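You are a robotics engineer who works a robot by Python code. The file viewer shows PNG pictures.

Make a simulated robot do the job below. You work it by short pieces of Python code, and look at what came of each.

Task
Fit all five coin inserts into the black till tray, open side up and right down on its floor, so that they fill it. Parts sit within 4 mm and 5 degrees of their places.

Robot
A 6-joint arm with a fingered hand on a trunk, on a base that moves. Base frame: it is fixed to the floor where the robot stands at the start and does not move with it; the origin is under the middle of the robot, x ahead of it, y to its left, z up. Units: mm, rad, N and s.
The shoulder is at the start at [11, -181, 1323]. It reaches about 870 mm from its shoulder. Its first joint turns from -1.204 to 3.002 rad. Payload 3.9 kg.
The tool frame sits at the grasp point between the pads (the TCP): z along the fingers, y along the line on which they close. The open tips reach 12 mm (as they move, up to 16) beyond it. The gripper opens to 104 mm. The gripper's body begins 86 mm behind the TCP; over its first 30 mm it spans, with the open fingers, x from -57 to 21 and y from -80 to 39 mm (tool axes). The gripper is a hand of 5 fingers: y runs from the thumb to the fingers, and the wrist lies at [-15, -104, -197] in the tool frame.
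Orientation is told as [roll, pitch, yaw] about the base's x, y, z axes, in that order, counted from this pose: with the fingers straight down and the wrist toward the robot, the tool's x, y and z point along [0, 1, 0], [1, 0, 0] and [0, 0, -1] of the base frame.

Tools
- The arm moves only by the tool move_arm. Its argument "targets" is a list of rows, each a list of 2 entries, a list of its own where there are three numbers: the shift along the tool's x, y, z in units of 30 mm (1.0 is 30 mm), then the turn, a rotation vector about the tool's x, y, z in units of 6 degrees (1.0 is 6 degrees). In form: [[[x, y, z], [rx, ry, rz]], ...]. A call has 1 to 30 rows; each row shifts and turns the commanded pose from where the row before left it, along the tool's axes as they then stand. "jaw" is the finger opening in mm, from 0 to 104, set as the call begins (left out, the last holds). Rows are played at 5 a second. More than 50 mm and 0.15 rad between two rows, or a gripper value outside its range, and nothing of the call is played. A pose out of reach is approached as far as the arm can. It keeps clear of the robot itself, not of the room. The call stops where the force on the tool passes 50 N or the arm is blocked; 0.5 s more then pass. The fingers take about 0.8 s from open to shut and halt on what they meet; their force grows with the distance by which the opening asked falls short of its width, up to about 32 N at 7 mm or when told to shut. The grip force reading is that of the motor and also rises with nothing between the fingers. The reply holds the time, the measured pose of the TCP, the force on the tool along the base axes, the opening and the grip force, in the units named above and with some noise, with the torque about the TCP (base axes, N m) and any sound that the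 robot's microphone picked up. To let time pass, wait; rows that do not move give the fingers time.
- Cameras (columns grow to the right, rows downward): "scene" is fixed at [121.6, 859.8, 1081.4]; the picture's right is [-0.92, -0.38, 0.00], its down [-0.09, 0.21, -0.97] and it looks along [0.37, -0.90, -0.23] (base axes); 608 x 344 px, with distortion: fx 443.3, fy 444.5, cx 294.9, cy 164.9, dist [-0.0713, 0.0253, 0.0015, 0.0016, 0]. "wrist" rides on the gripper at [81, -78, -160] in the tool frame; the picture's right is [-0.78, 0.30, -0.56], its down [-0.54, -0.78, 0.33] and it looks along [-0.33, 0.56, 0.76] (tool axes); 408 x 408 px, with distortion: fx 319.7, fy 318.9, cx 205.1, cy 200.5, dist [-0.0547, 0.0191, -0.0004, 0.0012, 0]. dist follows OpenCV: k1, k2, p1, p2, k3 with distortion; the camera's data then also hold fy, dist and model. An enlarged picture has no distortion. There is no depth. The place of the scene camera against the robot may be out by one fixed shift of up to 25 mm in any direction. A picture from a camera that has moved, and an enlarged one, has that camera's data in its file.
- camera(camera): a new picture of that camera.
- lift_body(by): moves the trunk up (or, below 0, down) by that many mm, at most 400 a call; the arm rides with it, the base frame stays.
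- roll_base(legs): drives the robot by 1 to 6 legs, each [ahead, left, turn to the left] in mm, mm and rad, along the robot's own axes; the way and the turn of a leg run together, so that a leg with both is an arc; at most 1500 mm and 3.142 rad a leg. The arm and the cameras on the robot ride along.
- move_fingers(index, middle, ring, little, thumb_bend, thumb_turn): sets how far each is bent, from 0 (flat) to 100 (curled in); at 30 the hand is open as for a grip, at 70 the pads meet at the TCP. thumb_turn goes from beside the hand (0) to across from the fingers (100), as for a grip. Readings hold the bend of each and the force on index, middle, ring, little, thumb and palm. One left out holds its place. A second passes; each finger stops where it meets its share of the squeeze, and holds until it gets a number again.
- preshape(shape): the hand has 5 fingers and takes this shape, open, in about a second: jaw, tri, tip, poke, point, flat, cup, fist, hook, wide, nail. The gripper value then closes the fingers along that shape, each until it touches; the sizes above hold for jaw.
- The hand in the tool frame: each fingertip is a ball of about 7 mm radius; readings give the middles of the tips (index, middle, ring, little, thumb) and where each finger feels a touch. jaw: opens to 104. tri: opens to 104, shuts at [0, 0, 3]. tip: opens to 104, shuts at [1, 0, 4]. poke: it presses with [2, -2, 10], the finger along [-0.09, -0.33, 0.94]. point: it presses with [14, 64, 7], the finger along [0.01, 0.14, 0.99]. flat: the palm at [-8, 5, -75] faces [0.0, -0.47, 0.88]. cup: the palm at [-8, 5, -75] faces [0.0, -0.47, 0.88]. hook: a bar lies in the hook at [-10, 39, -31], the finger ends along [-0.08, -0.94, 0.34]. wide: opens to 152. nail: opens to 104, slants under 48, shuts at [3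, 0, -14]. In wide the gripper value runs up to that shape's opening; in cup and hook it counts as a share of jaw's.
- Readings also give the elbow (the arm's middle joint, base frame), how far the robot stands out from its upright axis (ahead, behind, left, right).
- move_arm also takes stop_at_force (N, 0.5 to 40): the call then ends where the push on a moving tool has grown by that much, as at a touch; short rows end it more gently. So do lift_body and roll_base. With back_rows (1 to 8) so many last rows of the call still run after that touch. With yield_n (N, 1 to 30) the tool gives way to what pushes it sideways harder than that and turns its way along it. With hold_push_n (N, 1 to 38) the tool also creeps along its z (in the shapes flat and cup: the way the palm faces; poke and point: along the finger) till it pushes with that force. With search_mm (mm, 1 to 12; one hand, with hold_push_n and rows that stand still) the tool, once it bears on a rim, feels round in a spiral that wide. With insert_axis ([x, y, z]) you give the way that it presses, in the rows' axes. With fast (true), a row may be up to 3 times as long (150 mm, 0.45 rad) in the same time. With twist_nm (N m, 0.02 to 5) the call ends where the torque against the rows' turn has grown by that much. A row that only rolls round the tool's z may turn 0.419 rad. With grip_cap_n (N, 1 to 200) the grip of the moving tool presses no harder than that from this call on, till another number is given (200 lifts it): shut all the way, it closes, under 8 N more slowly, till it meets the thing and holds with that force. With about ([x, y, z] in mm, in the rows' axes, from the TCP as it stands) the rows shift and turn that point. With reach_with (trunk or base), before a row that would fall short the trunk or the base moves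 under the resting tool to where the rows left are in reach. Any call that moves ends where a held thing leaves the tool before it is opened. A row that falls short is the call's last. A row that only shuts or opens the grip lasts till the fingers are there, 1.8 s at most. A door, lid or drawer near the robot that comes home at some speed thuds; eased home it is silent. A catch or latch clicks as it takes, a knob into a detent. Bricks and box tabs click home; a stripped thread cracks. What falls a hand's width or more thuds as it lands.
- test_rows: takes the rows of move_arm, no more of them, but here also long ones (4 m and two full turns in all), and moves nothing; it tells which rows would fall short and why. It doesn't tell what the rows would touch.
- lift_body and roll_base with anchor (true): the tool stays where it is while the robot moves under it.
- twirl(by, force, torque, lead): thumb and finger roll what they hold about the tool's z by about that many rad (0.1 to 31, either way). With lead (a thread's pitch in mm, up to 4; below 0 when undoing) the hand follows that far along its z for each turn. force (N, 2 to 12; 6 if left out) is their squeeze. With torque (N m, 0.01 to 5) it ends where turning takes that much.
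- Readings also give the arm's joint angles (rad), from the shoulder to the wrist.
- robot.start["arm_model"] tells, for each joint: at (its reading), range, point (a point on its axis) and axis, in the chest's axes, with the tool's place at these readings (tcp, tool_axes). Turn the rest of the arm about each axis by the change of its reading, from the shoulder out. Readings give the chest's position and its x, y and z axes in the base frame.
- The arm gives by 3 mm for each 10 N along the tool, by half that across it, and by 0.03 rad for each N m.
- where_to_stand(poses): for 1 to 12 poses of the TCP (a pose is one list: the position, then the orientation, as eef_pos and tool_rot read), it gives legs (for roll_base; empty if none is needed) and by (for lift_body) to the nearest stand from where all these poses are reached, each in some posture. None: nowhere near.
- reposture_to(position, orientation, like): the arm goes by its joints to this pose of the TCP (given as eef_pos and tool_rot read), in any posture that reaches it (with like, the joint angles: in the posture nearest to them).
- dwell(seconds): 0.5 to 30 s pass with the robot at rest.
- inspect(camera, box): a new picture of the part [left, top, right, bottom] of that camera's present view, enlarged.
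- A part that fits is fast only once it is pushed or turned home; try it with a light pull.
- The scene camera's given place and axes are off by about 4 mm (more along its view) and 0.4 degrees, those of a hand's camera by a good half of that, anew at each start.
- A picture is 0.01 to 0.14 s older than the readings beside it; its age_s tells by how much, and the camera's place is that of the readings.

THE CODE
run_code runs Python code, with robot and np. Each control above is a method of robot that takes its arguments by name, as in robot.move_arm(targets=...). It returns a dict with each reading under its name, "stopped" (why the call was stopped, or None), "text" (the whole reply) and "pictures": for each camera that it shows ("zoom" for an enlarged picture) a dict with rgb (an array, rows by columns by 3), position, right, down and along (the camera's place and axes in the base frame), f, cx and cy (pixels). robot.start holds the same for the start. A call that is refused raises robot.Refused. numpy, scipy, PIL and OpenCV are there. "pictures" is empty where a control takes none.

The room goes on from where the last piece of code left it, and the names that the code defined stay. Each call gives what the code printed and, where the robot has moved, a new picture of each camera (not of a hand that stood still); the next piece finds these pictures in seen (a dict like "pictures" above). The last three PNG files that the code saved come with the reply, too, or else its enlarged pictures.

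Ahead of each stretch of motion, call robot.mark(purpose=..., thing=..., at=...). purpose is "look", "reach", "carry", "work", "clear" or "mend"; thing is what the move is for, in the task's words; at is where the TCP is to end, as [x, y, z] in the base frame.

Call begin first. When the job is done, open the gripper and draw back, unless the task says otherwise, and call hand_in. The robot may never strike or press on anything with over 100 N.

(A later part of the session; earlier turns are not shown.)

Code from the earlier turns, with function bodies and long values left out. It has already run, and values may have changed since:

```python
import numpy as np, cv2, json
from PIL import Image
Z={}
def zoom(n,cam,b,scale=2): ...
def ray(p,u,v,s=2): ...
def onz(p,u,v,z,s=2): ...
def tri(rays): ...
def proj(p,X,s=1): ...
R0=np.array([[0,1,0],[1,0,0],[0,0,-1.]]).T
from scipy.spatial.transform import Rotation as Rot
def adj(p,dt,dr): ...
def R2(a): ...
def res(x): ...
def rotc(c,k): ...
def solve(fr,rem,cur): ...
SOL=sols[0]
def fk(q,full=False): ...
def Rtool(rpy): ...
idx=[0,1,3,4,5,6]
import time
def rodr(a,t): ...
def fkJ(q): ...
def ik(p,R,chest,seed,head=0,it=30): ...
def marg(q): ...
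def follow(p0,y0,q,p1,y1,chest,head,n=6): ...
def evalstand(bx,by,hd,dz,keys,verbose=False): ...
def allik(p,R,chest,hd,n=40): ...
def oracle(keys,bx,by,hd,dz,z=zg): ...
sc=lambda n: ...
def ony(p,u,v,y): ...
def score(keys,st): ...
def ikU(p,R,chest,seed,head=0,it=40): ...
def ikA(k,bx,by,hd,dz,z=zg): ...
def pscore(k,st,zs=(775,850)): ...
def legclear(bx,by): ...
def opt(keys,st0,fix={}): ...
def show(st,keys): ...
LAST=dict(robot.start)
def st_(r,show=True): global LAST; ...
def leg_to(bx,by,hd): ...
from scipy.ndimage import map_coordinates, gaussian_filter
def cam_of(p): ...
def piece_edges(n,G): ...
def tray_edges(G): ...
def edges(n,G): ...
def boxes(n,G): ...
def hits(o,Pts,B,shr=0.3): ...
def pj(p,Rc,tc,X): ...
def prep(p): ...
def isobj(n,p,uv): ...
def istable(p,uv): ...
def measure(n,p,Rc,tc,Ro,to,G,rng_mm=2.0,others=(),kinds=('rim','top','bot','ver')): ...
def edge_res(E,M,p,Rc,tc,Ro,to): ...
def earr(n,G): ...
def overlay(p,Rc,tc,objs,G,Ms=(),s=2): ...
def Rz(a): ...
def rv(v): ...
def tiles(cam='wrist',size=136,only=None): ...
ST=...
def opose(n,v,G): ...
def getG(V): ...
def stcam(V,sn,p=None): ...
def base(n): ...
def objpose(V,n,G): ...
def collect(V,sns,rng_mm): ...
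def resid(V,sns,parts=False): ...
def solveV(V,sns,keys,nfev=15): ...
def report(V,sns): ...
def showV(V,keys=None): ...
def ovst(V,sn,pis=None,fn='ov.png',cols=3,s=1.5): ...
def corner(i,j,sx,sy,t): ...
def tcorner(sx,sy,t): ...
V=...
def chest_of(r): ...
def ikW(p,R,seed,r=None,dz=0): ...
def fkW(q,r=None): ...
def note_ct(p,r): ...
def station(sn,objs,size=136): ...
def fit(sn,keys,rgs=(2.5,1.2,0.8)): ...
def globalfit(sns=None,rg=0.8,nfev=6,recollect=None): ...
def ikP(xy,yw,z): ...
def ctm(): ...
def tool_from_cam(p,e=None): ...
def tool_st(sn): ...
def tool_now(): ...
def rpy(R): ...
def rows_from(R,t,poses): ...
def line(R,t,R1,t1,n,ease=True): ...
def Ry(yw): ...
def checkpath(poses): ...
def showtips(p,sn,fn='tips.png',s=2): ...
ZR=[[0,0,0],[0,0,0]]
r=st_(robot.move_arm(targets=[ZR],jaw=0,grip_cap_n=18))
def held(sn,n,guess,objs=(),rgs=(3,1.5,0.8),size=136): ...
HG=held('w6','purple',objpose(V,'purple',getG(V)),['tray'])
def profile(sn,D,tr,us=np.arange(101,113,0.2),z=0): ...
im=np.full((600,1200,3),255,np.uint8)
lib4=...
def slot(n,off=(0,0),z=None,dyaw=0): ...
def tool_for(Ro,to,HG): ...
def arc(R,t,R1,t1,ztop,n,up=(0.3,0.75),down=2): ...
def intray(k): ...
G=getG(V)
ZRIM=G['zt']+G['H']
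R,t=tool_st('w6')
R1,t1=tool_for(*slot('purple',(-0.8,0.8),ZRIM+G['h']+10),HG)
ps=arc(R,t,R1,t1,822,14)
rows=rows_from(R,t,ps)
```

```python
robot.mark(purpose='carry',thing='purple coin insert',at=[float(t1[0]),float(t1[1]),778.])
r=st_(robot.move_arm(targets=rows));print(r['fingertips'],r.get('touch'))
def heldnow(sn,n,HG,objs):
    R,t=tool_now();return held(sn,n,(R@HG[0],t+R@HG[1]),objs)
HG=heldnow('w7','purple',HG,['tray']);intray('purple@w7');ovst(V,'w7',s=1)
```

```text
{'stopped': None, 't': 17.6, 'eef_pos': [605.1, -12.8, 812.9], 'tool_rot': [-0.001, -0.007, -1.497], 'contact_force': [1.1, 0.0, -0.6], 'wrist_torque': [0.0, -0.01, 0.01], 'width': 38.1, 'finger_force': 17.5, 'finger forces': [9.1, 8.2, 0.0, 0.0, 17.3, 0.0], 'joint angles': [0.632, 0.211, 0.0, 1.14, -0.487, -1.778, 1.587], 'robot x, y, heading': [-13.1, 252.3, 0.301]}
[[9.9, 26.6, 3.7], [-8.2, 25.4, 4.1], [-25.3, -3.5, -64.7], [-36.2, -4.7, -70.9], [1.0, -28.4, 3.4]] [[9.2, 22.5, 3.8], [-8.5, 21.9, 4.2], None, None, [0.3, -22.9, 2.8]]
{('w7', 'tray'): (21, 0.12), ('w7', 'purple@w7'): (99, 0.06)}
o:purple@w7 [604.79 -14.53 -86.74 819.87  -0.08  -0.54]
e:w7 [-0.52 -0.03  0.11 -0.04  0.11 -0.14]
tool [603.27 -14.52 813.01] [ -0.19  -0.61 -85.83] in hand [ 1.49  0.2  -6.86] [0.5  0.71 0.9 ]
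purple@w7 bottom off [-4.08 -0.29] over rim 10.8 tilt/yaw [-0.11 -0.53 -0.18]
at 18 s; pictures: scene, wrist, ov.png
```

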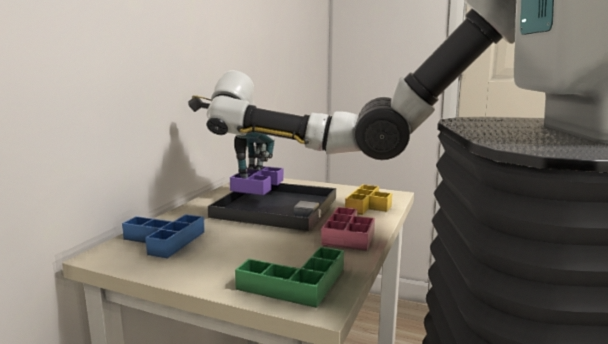

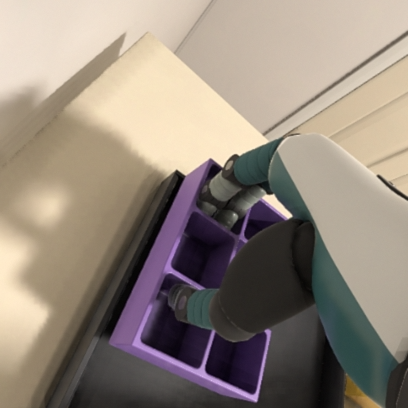

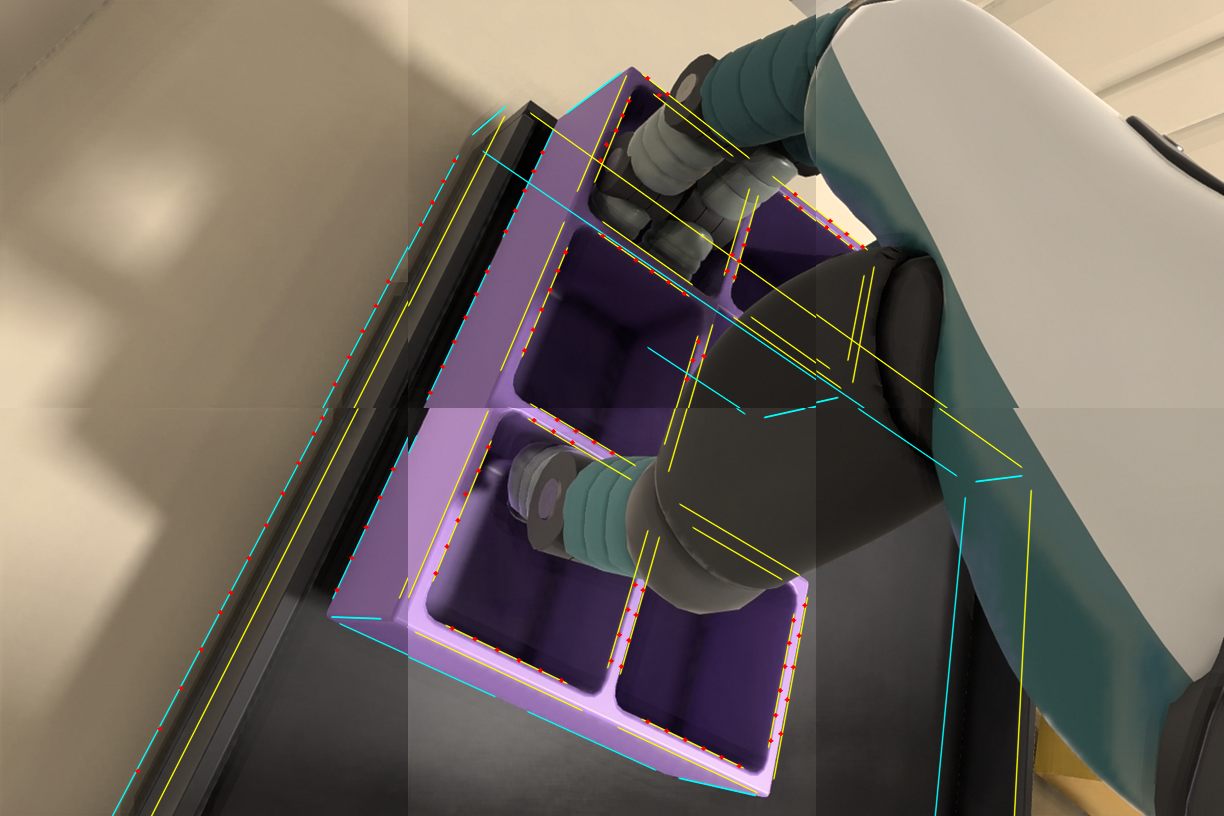

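```python
ims=[]
for n,b in[('a',[140,150,208,218]),('b',[60,280,128,348])]:
    p=robot.inspect(camera='wrist',box=b)['pictures']['zoom'];Z['w7'+n]=p
    g=dict(p);g['rgb']=(255*(p['rgb']/255.)**0.6).astype(np.uint8)
    ims.append(overlay(g,*stcam(V,'w7',p),[('tray',*objpose(V,'tray',getG(V)))],getG(V)))
Image.fromarray(np.hstack(ims)).save('ov.png')
zoom('s7','scene',[200,150,320,218])
```

```text
s7 (346, 608, 3) 2237.9 481.3 76.2
at 18 s; pictures: ov.png, z_s7.png
```

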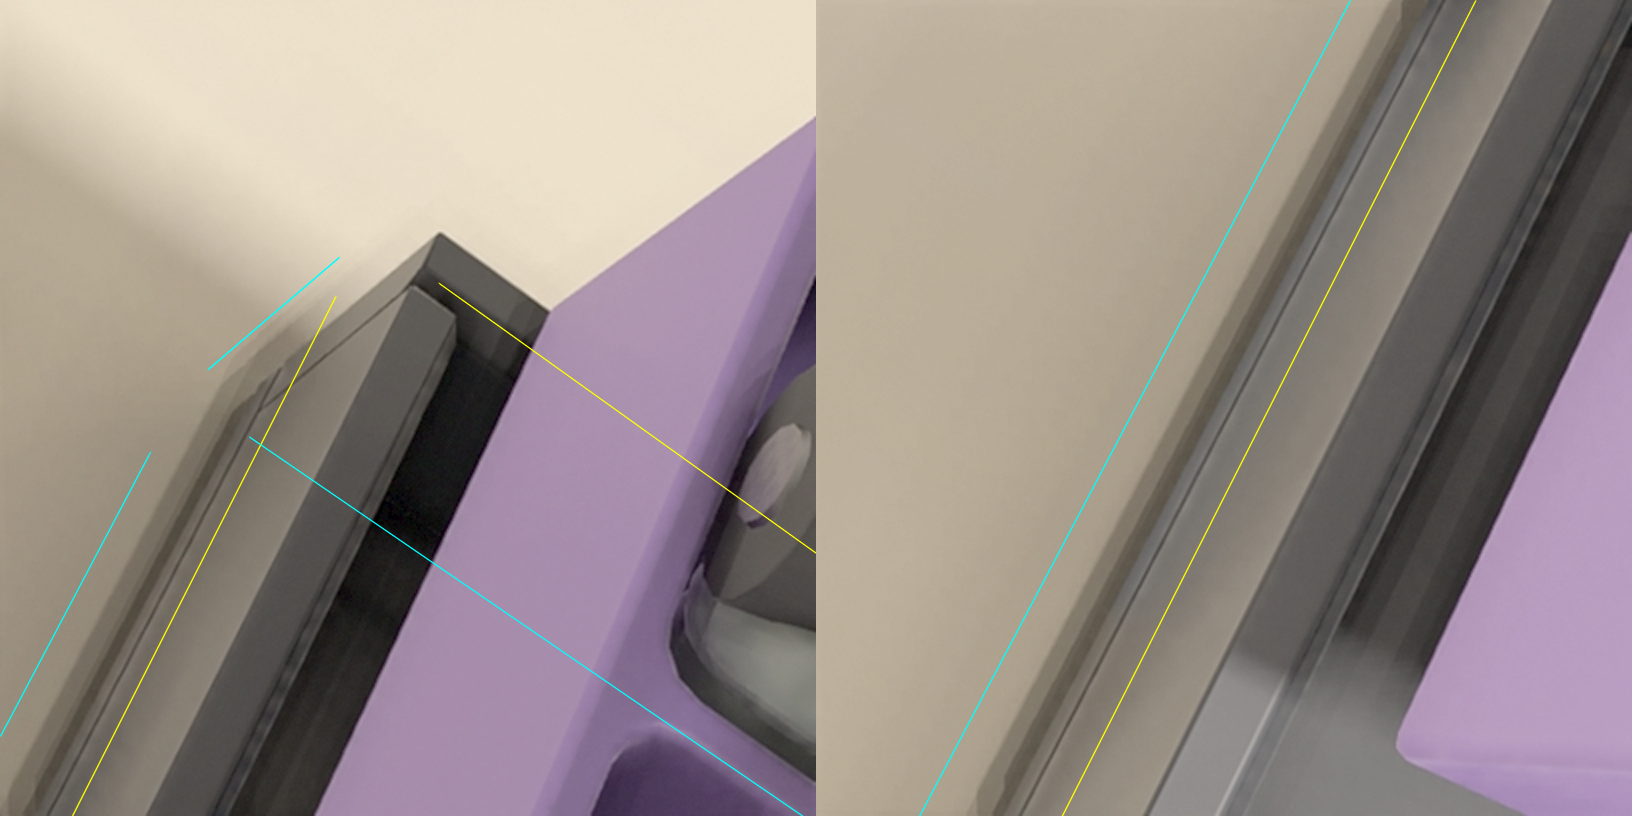

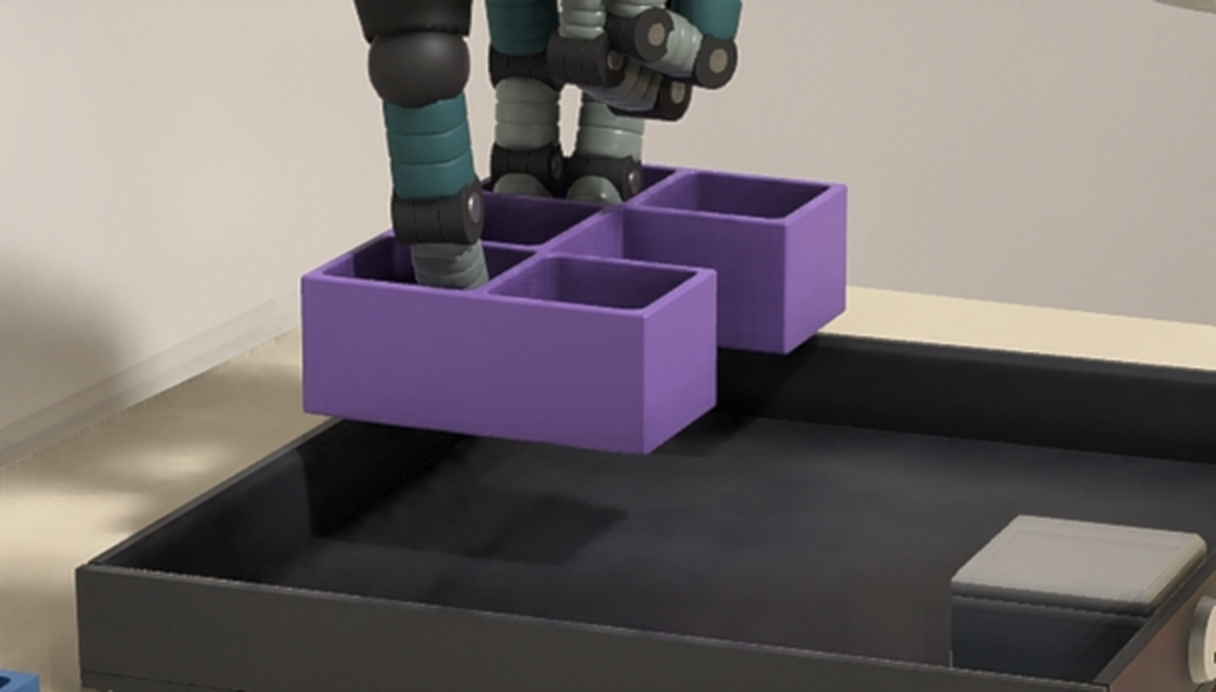

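```python
src=open('lib1.py').read()
src=src.replace("if kind=='top' and vd@D>-0.03: continue","near=(kind=='top' and vd@D>-0.03)\n        if near and (n!='tray' or vd@D<0.1): continue\n        if n=='tray' and kind=='bot': continue")
src=src.replace("elif n=='tray': m=gr.sum(1)/1.7","elif n=='tray': m=np.abs(gr.sum(1))/1.7 if near else gr.sum(1)/1.7")
src=src.replace("elif n=='tray': good=isobj(n,p,mid-off*N)&istable(p,mid+off*N)","elif n=='tray': good=isobj(n,p,mid-off*N)&(istable(p,mid+off*N)|near)")
src=src.replace("if n=='tray': return H[...,2]<95","if n=='tray': return (H[...,2]<125)&((H[...,1]<45)|(H[...,2]<45))")
open('lib1.py','w').write(src);exec(src)
ST['w7']['pics']+=[Z['w7a'],Z['w7b']]
ST['w7']['pts']=[(Z['w7a'],'tray',tcorner(1,-1,1),(440,233),1.0)]
ST['w7']['M']=[m for m in ST['w7']['M'] if m[1]!='tray']
ST['s7']=dict(cam='s',pics=[Z['s7']],objs=['purple@w7','tray'],pts=[]);V['e:s7']=np.zeros(6)
for c_,uv in[((-1,0,-1,1,1),(302,277)),((-1,0,-1,1,0),(304,412)),((-1,-1,-1,-1,1),(643,316)),((-1,-1,-1,-1,0),(644,453)),((1,-1,1,-1,1),(847,185)),((1,-1,-1,-1,0),(785,353))]:ST['s7']['pts'].append((Z['s7'],'purple@w7',corner(*c_),uv,1.0))
ST['scene']['pts']=[q for q in ST['scene']['pts'] if q[1] is None]
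ST['w1']['pts']=[q for q in ST['w1']['pts'] if q[1]=='tray'];ST['w0']['pts']=[]
t=time.time()
s=globalfit(recollect=['scene','w1']);ST['s7']['pts']=[]
s=globalfit(rg=0.8);print(time.time()-t);intray('purple@w7')
ovst(V,'w7',pis=[len(ST['w7']['pics'])-2,len(ST['w7']['pics'])-1],cols=2,s=2);ovst(V,'s7',cols=1,s=2,fn='ov2.png')
```

```text
{('scene', 'green'): (229, 0.05), ('scene', 'pink'): (383, 0.07), ('scene', 'blue'): (204, 0.1), ('scene', 'tray'): (134, 0.07), ('scene', 'purple'): (279, 0.14), ('scene', 'yellow'): (156, 0.13), ('w0', 'purple'): (72, 0.03), ('w1', 'blue'): (160, 0.13), ('w1', 'tray'): (32, 0.13), ('w1', 'purple'): (69, 0.05), ('w2', 'tray'): (22, 0.05), ('w2', 'purple'): (157, 0.06), ('w3', 'tray'): (21, 0.04), ('w3', 'purple'): (114, 0.07), ('w4', 'tray'): (34, 0.08), ('w4', 'purple'): (97, 0.09), ('w5', 'tray'): (34, 0.09), ('w5', 'purple'): (91, 0.1), ('w6', 'tray'): (36, 0.07), ('w6', 'purple@w6'): (87, 0.07), ('w7', 'purple@w7'): (99, 0.06)}
G [ 41.89   0.68  17.53  19.51  31.68 750.17 110.13  27.46]
cs [  1.66  17.49 -10.65  -0.16   0.14  -0.12]
cw [-1.2   2.63 -0.48 -0.15 -0.09  0.  ]
fl [3.]
e:w0 [-0.05  0.03  0.1   0.03  0.01 -0.  ]
e:w1 [-0.24  0.03  0.05  0.02  0.05  0.07]
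o:green [318.15 355.54  -0.31]
o:blue [604.24 269.22   3.9 ]
o:pink [345.85 110.61   3.98]
o:yellow [348.26 -73.24  -3.82]
o:purple [ 553.85 -136.82    3.93]
o:tray [520.52  22.79   3.41]
e:w2 [ 0.19 -0.55 -0.35 -0.14 -0.01 -0.04]
e:w3 [-0.56  0.24 -0.16  0.05  0.1  -0.04]
e:w4 [-0.15 -0.22  0.5  -0.09 -0.02 -0.  ]
e:w5 [ 0.49 -0.03  0.38 -0.02 -0.09 -0.03]
o:purple@w6 [ 555.33 -136.41    3.43  781.43   -0.33   -0.12]
e:w6 [ 0.34  0.37  0.33  0.06 -0.11  0.02]
o:purple@w7 [605.96 -13.07 -86.5  818.03  -0.12  -0.78]
e:w7 [ 0.05  0.15 -0.9   0.11 -0.09  0.02]
{('scene', 'green'): (228, 0.04), ('scene', 'pink'): (383, 0.07), ('scene', 'blue'): (204, 0.08), ('scene', 'tray'): (180, 0.04), ('scene', 'purple'): (276, 0.15), ('scene', 'yellow'): (157, 0.12), ('w0', 'purple'): (73, 0.03), ('w1', 'blue'): (160, 0.12), ('w1', 'tray'): (31, 0.03), ('w1', 'purple'): (68, 0.04), ('w2', 'tray'): (17, 0.03), ('w2', 'purple'): (155, 0.06), ('w3', 'tray'): (19, 0.02), ('w3', 'purple'): (115, 0.08), ('w4', 'tray'): (20, 0.02), ('w4', 'purple'): (98, 0.09), ('w5', 'tray'): (20, 0.02), ('w5', 'purple'): (92, 0.08), ('w6', 'tray'): (14, 0.03), ('w6', 'purple@w6'): (88, 0.09), ('w7', 'tray'): (36, 0.09), ('w7', 'purple@w7'): (113, 0.05), ('s7', 'purple@w7'): (130, 0.09), ('s7', 'tray'): (71, 0.05)}
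G [ 41.83   0.68  17.51  19.48  31.56 750.45 109.97  27.48]
cs [  3.7   16.65 -11.43  -0.19   0.13  -0.21]
cw [-0.65  3.1  -0.22 -0.11 -0.13  0.01]
fl [3.]
e:w0 [0.07 0.14 0.   0.04 0.01 0.01]
e:w1 [-0.21  0.28  0.05 -0.02  0.06  0.  ]
o:green [318.96 355.38  -0.37]
o:blue [604.38 268.65   3.87]
o:pink [346.33 110.67   3.9 ]
o:yellow [348.54 -73.17  -3.87]
o:purple [ 553.77 -137.1     3.97]
o:tray [520.42  22.88   3.32]
e:w2 [ 0.19 -0.58 -0.46 -0.14  0.   -0.03]
e:w3 [-0.57  0.27 -0.13  0.07  0.11 -0.02]
e:w4 [-0.2  -0.24  0.57 -0.06 -0.02  0.03]
e:w5 [ 0.41 -0.06  0.45  0.01 -0.09  0.02]
o:purple@w6 [ 555.24 -137.36    3.44  781.67   -0.3    -0.13]
e:w6 [ 0.35  0.02  0.38  0.02 -0.11 -0.01]
o:purple@w7 [605.49 -12.97 -86.46 818.18  -0.13  -0.9 ]
e:w7 [ 0.07  0.2  -0.9   0.07 -0.1  -0.02]
22.89482569694519
purple@w7 bottom off [-0.31  1.01] over rim 8.7 tilt/yaw [-0.18 -0.89  0.23]
at 18 s; pictures: ov.png, ov2.png
```

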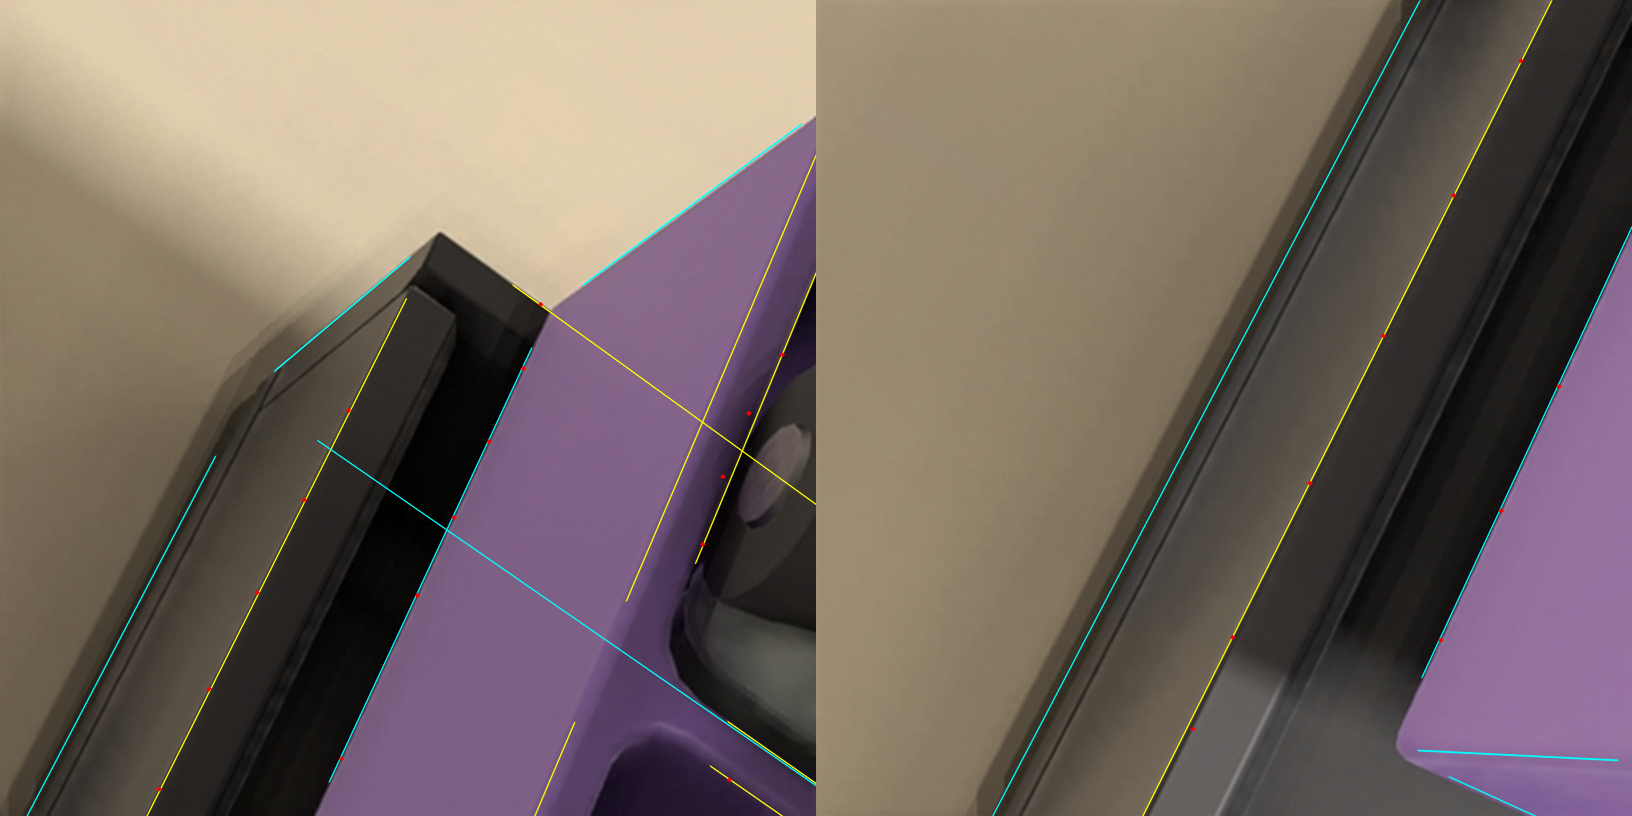

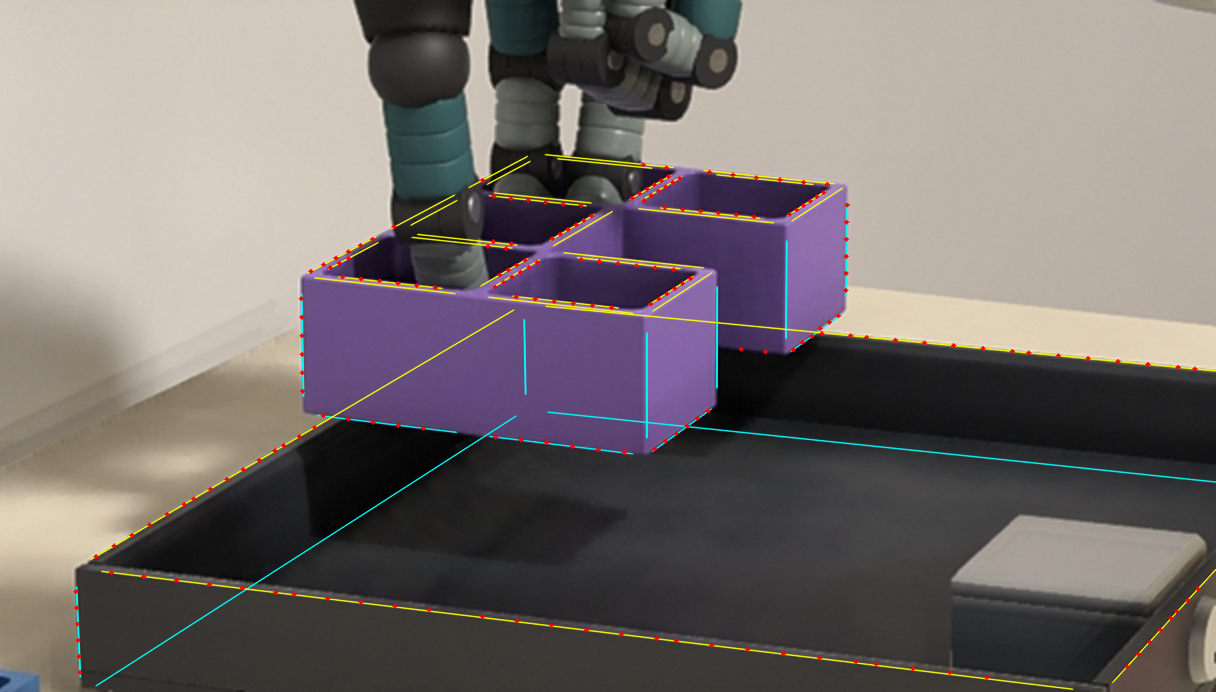

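```python
lib5=r'''
def hg_of(sn,k):
    R,t=tool_st(sn);Ro,to=objpose(V,k,getG(V));return (R.T@Ro,R.T@(to-t))
def scene_station(sn,objs,center,w=110):
    uv=proj(robot.start['pictures']['scene'],center+np.array([0,0,0])-V['cs'][:3])[0];h=w*346/608
    b=[int(uv[0]-w/2),int(uv[1]-h/2),int(uv[0]+w/2),int(uv[1]+h/2)]
    ST[sn]=dict(cam='s',pics=[robot.inspect(camera='scene',box=b)['pictures']['zoom']],objs=list(objs),pts=[]);V['e:'+sn]=np.zeros(6)
def look(sn,n,HG,objs,rgs=(2.5,1.2,0.8)):
    R,t=tool_now();Ro,to=R@HG[0],t+R@HG[1]
    yw=np.arctan2(Ro[1,0]-Ro[0,1],Ro[0,0]+Ro[1,1]);w=Rot.from_matrix(Ro@Rz(yw).T).as_rotvec()
    k=n+'@'+sn;V['o:'+k]=np.array([to[0],to[1],yw,to[2],w[0],w[1]])
    station(sn,[k]+list(objs));scene_station('s'+sn,[k]+list(objs),to-[0,0,15],130)
    for rg in rgs[:2]:
        collect(V,[sn],rg);solveV(V,[sn],['o:'+k,'e:'+sn],10)
    intray(k)
    for rg in rgs[1:]:
        collect(V,[sn,'s'+sn],rg);solveV(V,[sn,'s'+sn],['o:'+k,'e:'+sn],10)
    report(V,[sn,'s'+sn]);showV(V,['e:'+sn]);intray(k)
    HG=hg_of(sn,k);print('in hand',HG[1],np.degrees(Rot.from_matrix(HG[0]@R0@Rz(-np.round(np.arctan2((HG[0]@R0)[1,0],(HG[0]@R0)[0,0])/(np.pi/2))*np.pi/2)).as_rotvec()))
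    return HG
def zrim(): G=getG(V);return G['zt']+G['H']
def goal(n,off,over,HG,dyaw=0): return tool_for(*slot(n,off,zrim()+getG(V)['h']+over,dyaw),HG)
'''
open('lib5.py','w').write(lib5);exec(lib5)
HG=hg_of('w7','purple@w7');R,t=tool_st('w7')
R1,t1=goal('purple',(0.2,-0.2),2.5,HG);print(t1-t,np.degrees(Rot.from_matrix(R1@R.T).as_rotvec()))
r=st_(robot.move_arm(targets=rows_from(R,t,line(R,t,R1,t1,2))))
HG=look('w8','purple',HG,['tray'])
Image.fromarray(ST['sw8']['pics'][0]['rgb']).save('s.png')
```

```text
[ 0.96 -1.23 -6.18] [ 0.13  0.9  -0.23]
{'stopped': None, 't': 18.5, 'eef_pos': [607.1, -13.9, 804.4], 'tool_rot': [-0.015, -0.003, -1.505], 'contact_force': [-1.0, 0.0, -1.6], 'wrist_torque': [0.02, -0.01, -0.03], 'width': 38.1, 'finger_force': 18.0, 'finger forces': [9.1, 8.3, 0.1, 0.0, 17.3, 0.0], 'joint angles': [0.644, 0.213, 0.0, 1.1, -0.478, -1.766, 1.599], 'robot x, y, heading': [-13.1, 252.3, 0.301]}
purple@w8 bottom off [ 0.78 -0.22] over rim 2.8 tilt/yaw [ 0.27 -0.14 -0.36]
{('w8', 'tray'): (23, 0.06), ('w8', 'purple@w8'): (99, 0.07), ('sw8', 'purple@w8'): (120, 0.11), ('sw8', 'tray'): (55, 0.03)}
e:w8 [-0.07  0.48 -0.54  0.1   0.   -0.02]
purple@w8 bottom off [0.58 0.47] over rim 2.0 tilt/yaw [ 0.2  -0.16 -0.24]
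in hand [ 0.89 -0.91 -6.86] [0.34 0.86 0.74]
at 19 s; pictures: scene, wrist, s.png
```

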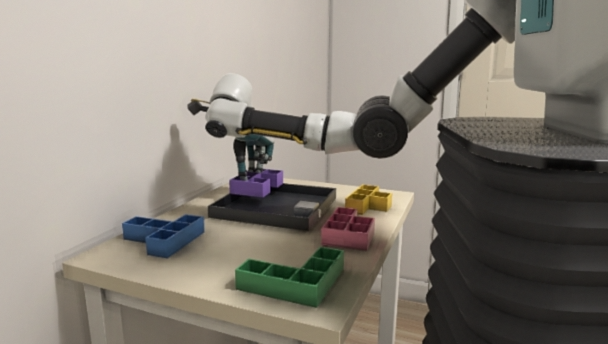

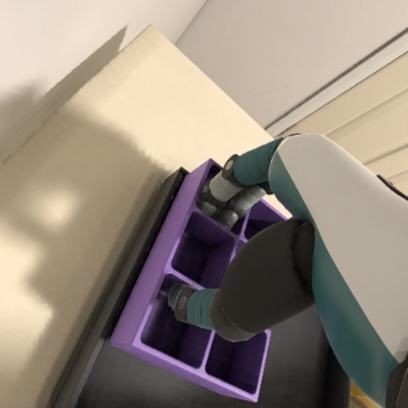

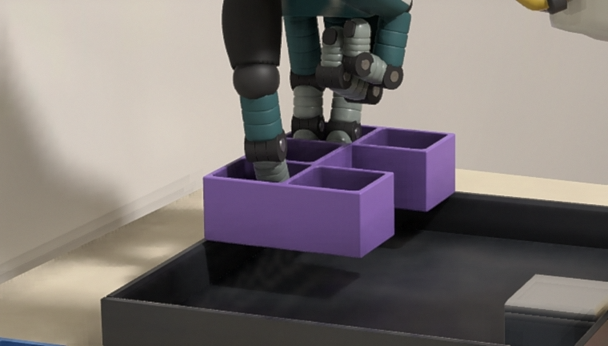

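```python
R,t=tool_st('w8')
R1,t1=goal('purple',(0.2,-0.2),-2,HG);R2_,t2=goal('purple',(0.2,-0.2),-28,HG)
ps=[(R1,t1)]+line(R1,t1,R2_,t2,6,False)
r=st_(robot.move_arm(targets=rows_from(R,t,ps),stop_at_force=4))
HG=look('w9','purple',HG,['tray'])
Image.fromarray(ST['sw9']['pics'][0]['rgb']).save('s.png')
```

```text
{'stopped': "stopped in row 7: the force on the tool changed by as much as was asked; the commanded pose now lies on the row's line, as far along as the tool got", 't': 20.6, 'eef_pos': [608.5, -15.7, 781.3], 'tool_rot': [-0.013, -0.003, -1.504], 'contact_force': [0.0, -1.1, 0.8], 'wrist_torque': [-0.02, -0.04, -0.04], 'width': 38.1, 'finger_force': 18.5, 'finger forces': [9.2, 8.6, 0.0, 0.1, 17.7, 0.0], 'joint angles': [0.637, 0.208, 0.0, 1.033, -0.476, -1.703, 1.635], 'robot x, y, heading': [-13.1, 252.3, 0.301]}
purple@w9 bottom off [ 0.68 -0.26] over rim -21.5 tilt/yaw [ 0.22  0.52 -0.13]
{('w9', 'purple@w9'): (83, 0.08), ('w9', 'tray'): (20, 0.05), ('sw9', 'purple@w9'): (90, 0.14), ('sw9', 'tray'): (65, 0.07)}
e:w9 [-0.24 -0.07 -0.12 -0.02 -0.01 -0.06]
purple@w9 bottom off [ 0.7  -0.37] over rim -21.8 tilt/yaw [ 0.11  0.2  -0.02]
in hand [ 0.48 -1.14 -7.03] [0.27 0.56 0.54]
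at 21 s; pictures: scene, wrist, s.png
```

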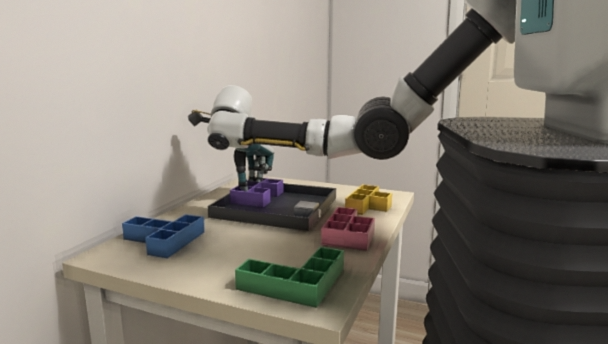

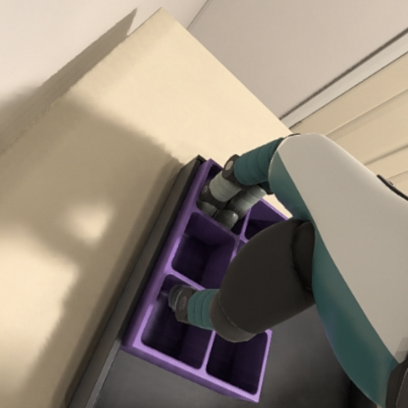

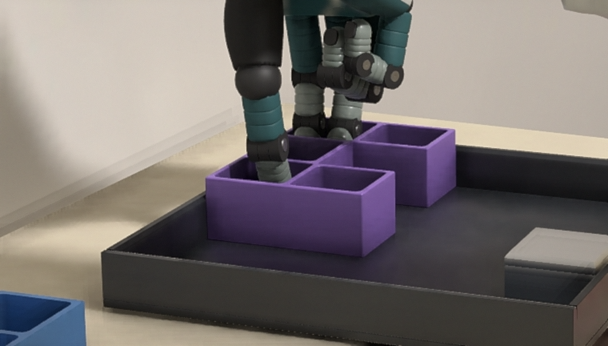

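```python
R,t=tool_st('w9')
robot.mark(purpose='clear',thing='purple coin insert',at=[float(t[0]),float(t[1]),820.])
ps=[(R,t),(R,t+[0,0,8]),(R,t+[0,0,22]),(R,t+[0,0,38])]
r=st_(robot.move_arm(targets=rows_from(R,t,ps),jaw=58));print(r['fingertips'])
V['fl']=np.array([5.8]);src=open('lib2.py').read().replace("(V['fl']-3)/2","(V['fl']-6)/2");open('lib2.py','w').write(src);exec(src)
V['o:purple@in']=V['o:purple@w9'][:3].copy()
def look2(sn,objs,free,center=None):
    station(sn,objs);sns=[sn]
    if center is not None: scene_station('s'+sn,objs,np.array(center,float),150);sns.append('s'+sn)
    for rg in(2.5,1.2,0.8):
        collect(V,sns,rg);solveV(V,sns,['o:'+k for k in free]+['e:'+sn],10)
    report(V,sns);showV(V,['o:'+k for k in free]+['e:'+sn])
    for k in free:
        if k.endswith('@in'):intray(k)
look2('w10',['purple@in','tray'],['purple@in'],[540,20,780]);ovst(V,'w10',s=1)
```

```text
{'stopped': None, 't': 23.3, 'eef_pos': [605.5, -14.3, 818.9], 'tool_rot': [-0.021, -0.005, -1.496], 'contact_force': [-0.6, 0.6, 0.3], 'wrist_torque': [-0.01, 0.01, -0.04], 'width': 58.6, 'finger_force': 0.0, 'finger forces': [0.0, 0.0, 0.0, 0.1, 0.0, 0.1], 'joint angles': [0.649, 0.22, 0.0, 1.133, -0.48, -1.799, 1.564], 'robot x, y, heading': [-13.1, 252.3, 0.301]}
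[[8.6, 34.8, 4.0], [-8.2, 36.4, 4.1], [-25.1, -6.9, -54.1], [-37.7, -7.7, -62.2], [-0.1, -36.9, 2.8]]
{('w10', 'tray'): (23, 0.06), ('w10', 'purple@in'): (101, 0.09), ('sw10', 'purple@in'): (128, 0.17), ('sw10', 'tray'): (96, 0.05)}
o:purple@in [606.98 -14.59 -86.68]
e:w10 [-0.81  0.28  0.01  0.02  0.12 -0.07]
purple@in bottom off [ 0.59 -0.59] over rim -21.7 tilt/yaw [0.   0.   0.01]
at 23 s; pictures: scene, wrist, ov.png
```

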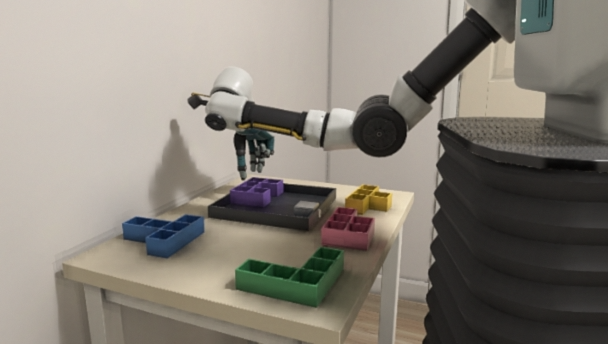

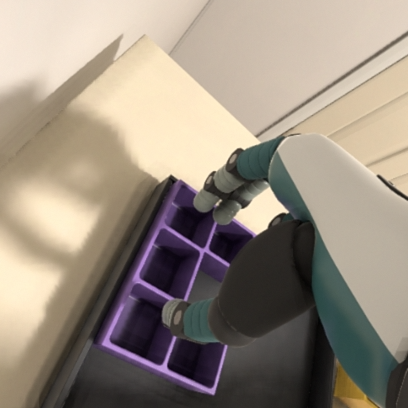

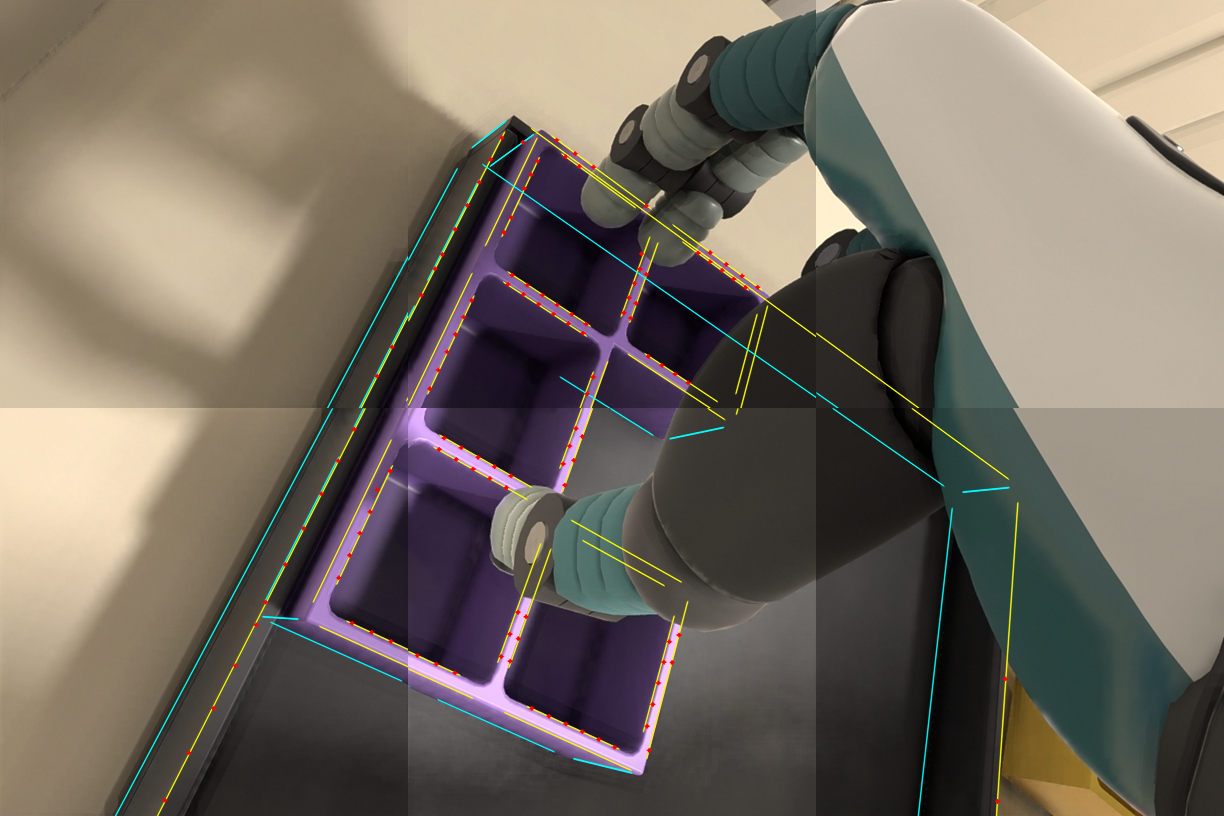

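```python
def grasp_pose(n,cell,dyaw,off,z):
    v=V['o:'+n];c=getG(V)['c'];return Ry(v[2]+dyaw),np.r_[v[:2]+R2(v[2])@(np.array(cell)*c+off),z]
def swing(R,t,R1,t1,n,bump=0,zlast=None,dyaw=None):
    a0=rpy(R);a1=rpy(R1)
    if dyaw is not None:a1[2]=a0[2]+dyaw
    out=[]
    for s in np.linspace(0,1,n+1)[1:]:
        u=0.65*s+0.35*(3*s*s-2*s**3);p=np.array(t)*(1-u)+np.array(t1)*u
        p[2]=t[2]+(t1[2]-t[2])*s**6+bump*np.sin(np.pi*s)
        out.append((Rtool(a0*(1-u)+a1*u),p))
    return out
R,t=tool_st('w10');R1,t1=grasp_pose('pink',(0,0),np.pi/2,(-1,0),803)
ps=swing(R,t,R1,t1,26,bump=8);checkpath(ps);rows=rows_from(R,t,ps)
print(np.linalg.norm(np.array(rows)[:,1],axis=1).max()*np.radians(6),t1);print(robot.test_rows(targets=rows)['text'])
q=np.array(LAST['joint angles'])
for Rr,tt in ps[::3]+ps[-1:]:
    q,e,sv=ikW(tt,Rr,q);print(tt.round(),np.degrees(rpy(Rr))[2].round(),q[idx],round(sv),fkW(q)[2][2].round(),fkW(q)[2][4].round())
```

```text
margin 0.20 sv 23 maxstep 0.16 [-0.29  0.93  2.29  1.33 -1.23 -0.83]
0.14159136367352773 [345.34 110.61 803.  ]
every row is in reach
fingertips at the last pose, as now bent (base frame): [[336.0, 148.0, 799.0], [353.0, 149.0, 799.0], [372.0, 108.0, 858.0], [384.0, 107.0, 865.0], [349.0, 76.0, 800.0]]
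[598. -13. 819.] -81.0 [ 0.6   0.23  1.22 -0.47 -1.79  1.49] 95 [271.  76. 947.] [ 571.   89. 1016.]
[573.  -1. 822.] -64.0 [ 0.43  0.23  1.51 -0.42 -1.73  1.24] 103 [227.  60. 919.] [ 517.   88. 1019.]
[543.  14. 824.] -43.0 [ 0.25  0.27  1.78 -0.3  -1.64  0.97] 91 [178.  34. 900.] [ 459.   77. 1021.]
[510.  30. 826.] -20.0 [ 0.06  0.36  2.02 -0.07 -1.53  0.73] 73 [131. -12. 898.] [ 407.   54. 1023.]
[475.  47. 826.] 4.0 [-0.13  0.56  2.19  0.24 -1.36  0.54] 54 [ 96. -84. 926.] [ 371.   27. 1023.]
[440.  64. 825.] 28.0 [-0.32  0.84  2.28  0.55 -1.09  0.36] 38 [  89. -161.  991.] [ 354.    3. 1022.]
[407.  80. 822.] 51.0 [-0.45  1.1   2.31  0.85 -0.83  0.08] 25 [ 109. -206. 1062.] [ 352.  -10. 1019.]
[377.  95. 816.] 72.0 [-0.43  1.14  2.32  1.16 -0.87 -0.37] 26 [ 120. -208. 1071.] [ 358.   -9. 1014.]
[352. 107. 807.] 89.0 [-0.32  0.99  2.3   1.32 -1.14 -0.74] 37 [ 112. -185. 1027.] [ 365.    2. 1004.]
[345. 111. 803.] 94.0 [-0.29  0.93  2.29  1.33 -1.23 -0.83] 41 [ 109. -175. 1011.] [ 367.    7. 1000.]
at 23 s; pictures: scene, wrist
```

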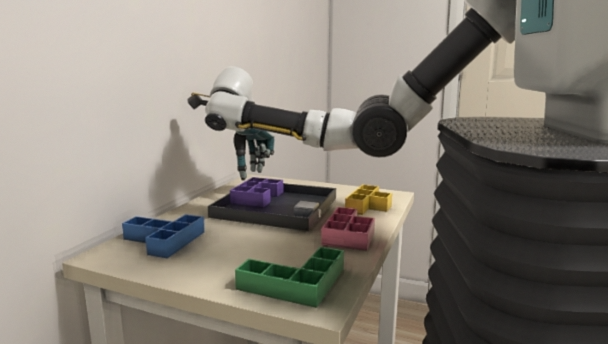

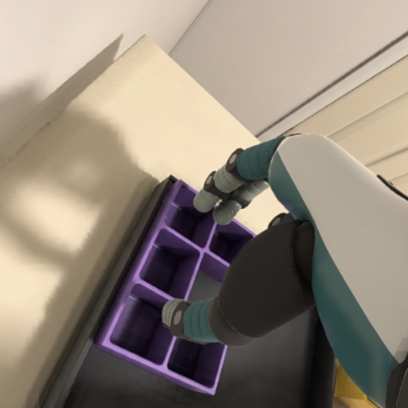

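```python
ps=swing(R,t,R1,t1,26,bump=0);checkpath(ps);rows=rows_from(R,t,ps)
robot.mark(purpose='reach',thing='pink coin insert',at=[float(t1[0]),float(t1[1]),775.])
r=st_(robot.move_arm(targets=rows));print(r['fingertips'])
look2('w11',['pink','tray'],['pink'],[380,100,780]);ovst(V,'w11',s=1)
def tipsrel(sn,n):
    R,t=tool_st(sn);Ro,to=objpose(V,n,getG(V));print('tool',t,np.degrees(rpy(R)));print(((t+np.array(LAST['fingertips'])@R.T-to)@Ro)[[0,1,4]])
tipsrel('w11','pink')
```

```text
margin 0.20 sv 28 maxstep 0.15 [-0.29  0.93  2.29  1.33 -1.23 -0.83]
{'stopped': None, 't': 29.4, 'eef_pos': [346.0, 112.1, 801.9], 'tool_rot': [-0.006, -0.003, 1.639], 'contact_force': [0.3, -0.4, -0.2], 'wrist_torque': [0.01, -0.01, -0.02], 'width': 58.5, 'finger_force': 0.1, 'finger forces': [0.1, 0.0, 0.1, 0.0, 0.0, 0.0], 'joint angles': [-0.267, 0.874, 0.0, 2.288, 1.292, -1.278, -0.833], 'robot x, y, heading': [-13.1, 252.3, 0.301]}
[[8.6, 34.8, 4.0], [-8.2, 36.4, 4.1], [-25.1, -6.9, -54.1], [-37.7, -7.7, -62.2], [-0.1, -36.9, 2.8]]
{('w11', 'pink'): (132, 0.09), ('w11', 'tray'): (10, 0.21), ('sw11', 'pink'): (137, 0.08), ('sw11', 'tray'): (47, 0.09)}
o:pink [346.6  110.29   3.85]
e:w11 [ 0.88 -0.19  0.05 -0.09 -0.08 -0.18]
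tool [346.48 112.89 802.31] [-0.52 -0.1  93.76]
[[ -8.45  37.42  16.28]
 [  8.35  38.99  16.33]
 [  0.12 -34.3   17.43]]
at 29 s; pictures: scene, wrist, ov.png
```

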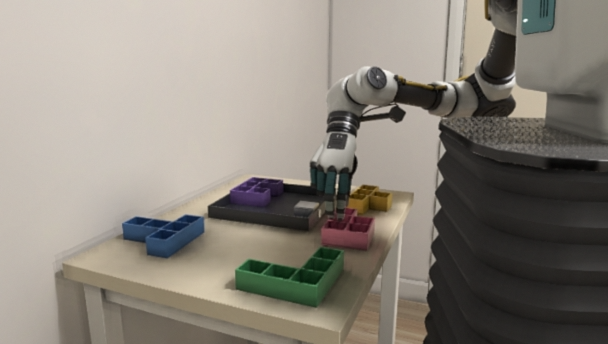

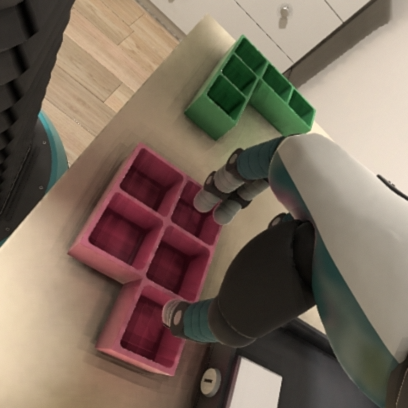

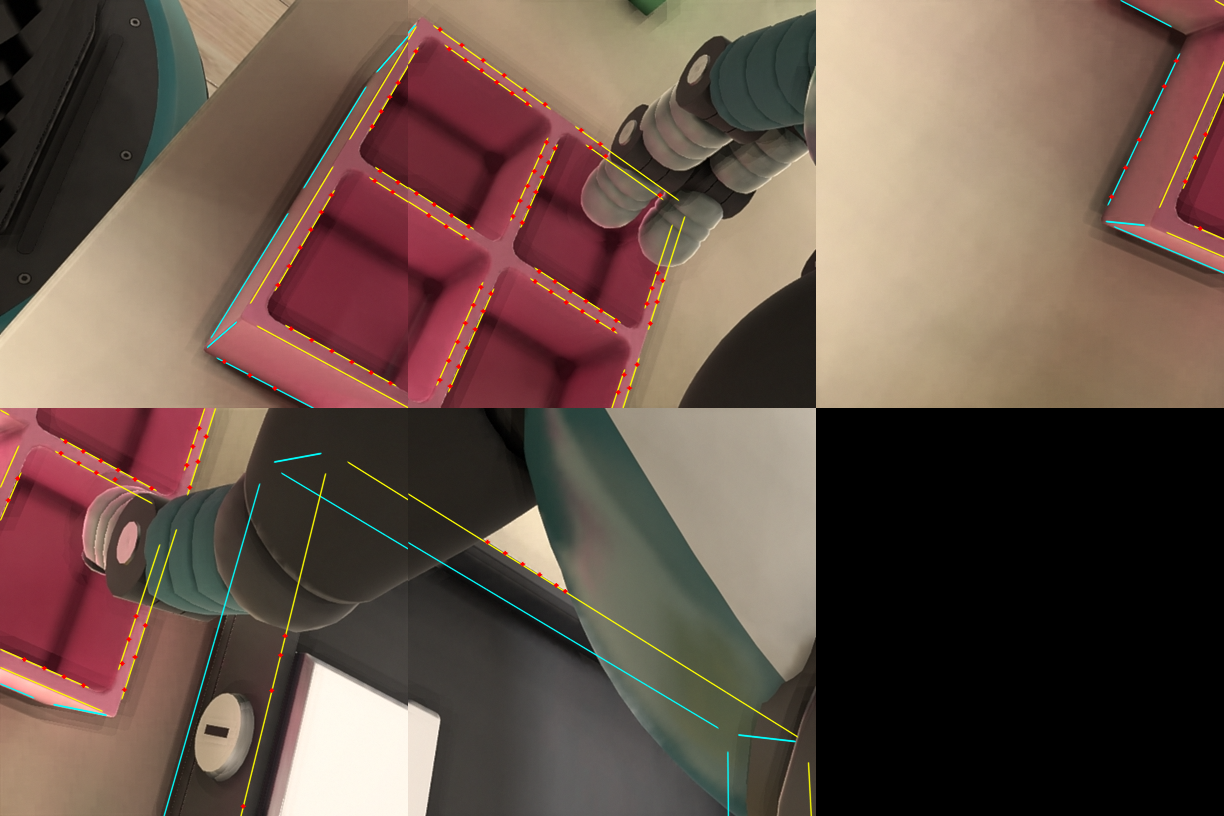

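```python
ST['w11']['pics'].append(robot.inspect(camera='wrist',box=[180,20,320,160])['pictures']['zoom']);ST['w11']['objs'].append('green')
for rg in(2.5,1.0):
    collect(V,['w11'],rg);solveV(V,['w11','sw11','scene'],['o:green','o:pink','e:w11'],8)
report(V,['w11']);showV(V,['o:green','o:pink','e:w11'])
zoom('room','wrist',[20,0,260,240])
Z['lock1']=robot.inspect(camera='wrist',box=[195,318,285,408])['pictures']['zoom']
def descend_grip(sn,n,cell,dyaw,off):
    R,t=tool_st(sn);Rg,tg=grasp_pose(n,cell,dyaw,off,775.)
    ps=[(Rg,np.r_[tg[:2],796.]),(Rg,np.r_[tg[:2],786.]),(Rg,tg)];checkpath(ps)
    r=st_(robot.move_arm(targets=rows_from(R,t,ps),stop_at_force=6))
    return r
r=descend_grip('w11','pink',(0,0),np.pi/2,(-1,0))
station('w12',['pink','tray']);fit('w12',['e:w12']);tipsrel('w12','pink')
```

```text
{('w11', 'pink'): (132, 0.09), ('w11', 'tray'): (9, 0.7), ('w11', 'green'): (165, 0.06)}
o:green [318.98 355.42  -0.4 ]
o:pink [346.39 110.57   3.87]
e:w11 [ 0.7  -0.27  0.   -0.01 -0.09 -0.11]
room (408, 408, 3) 526.1 315.5 341.4
margin 0.25 sv 44 maxstep 0.05 [-0.26  0.78  2.21  1.25 -1.32 -0.91]
{'stopped': None, 't': 31.0, 'eef_pos': [345.6, 111.2, 775.9], 'tool_rot': [0.003, 0.0, 1.638], 'contact_force': [-0.4, -0.2, -0.3], 'wrist_torque': [0.02, 0.0, 0.0], 'width': 58.5, 'finger_force': 0.1, 'finger forces': [0.0, 0.0, 0.1, 0.0, 0.1, 0.1], 'joint angles': [-0.255, 0.766, 0.0, 2.217, 1.239, -1.339, -0.913], 'robot x, y, heading': [-13.1, 252.3, 0.301]}
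{('w12', 'pink'): (122, 0.13), ('w12', 'tray'): (7, 0.33)}
e:w12 [ 0.82 -0.07 -0.08 -0.03 -0.06 -0.14]
tool [346.03 110.52 775.1 ] [ 0.17 -0.05 93.84]
[[ -8.95  34.79 -10.86]
 [  7.85  36.38 -11.01]
 [ -0.29 -36.92  -9.75]]
at 31 s; pictures: scene, wrist, z_room.png
```

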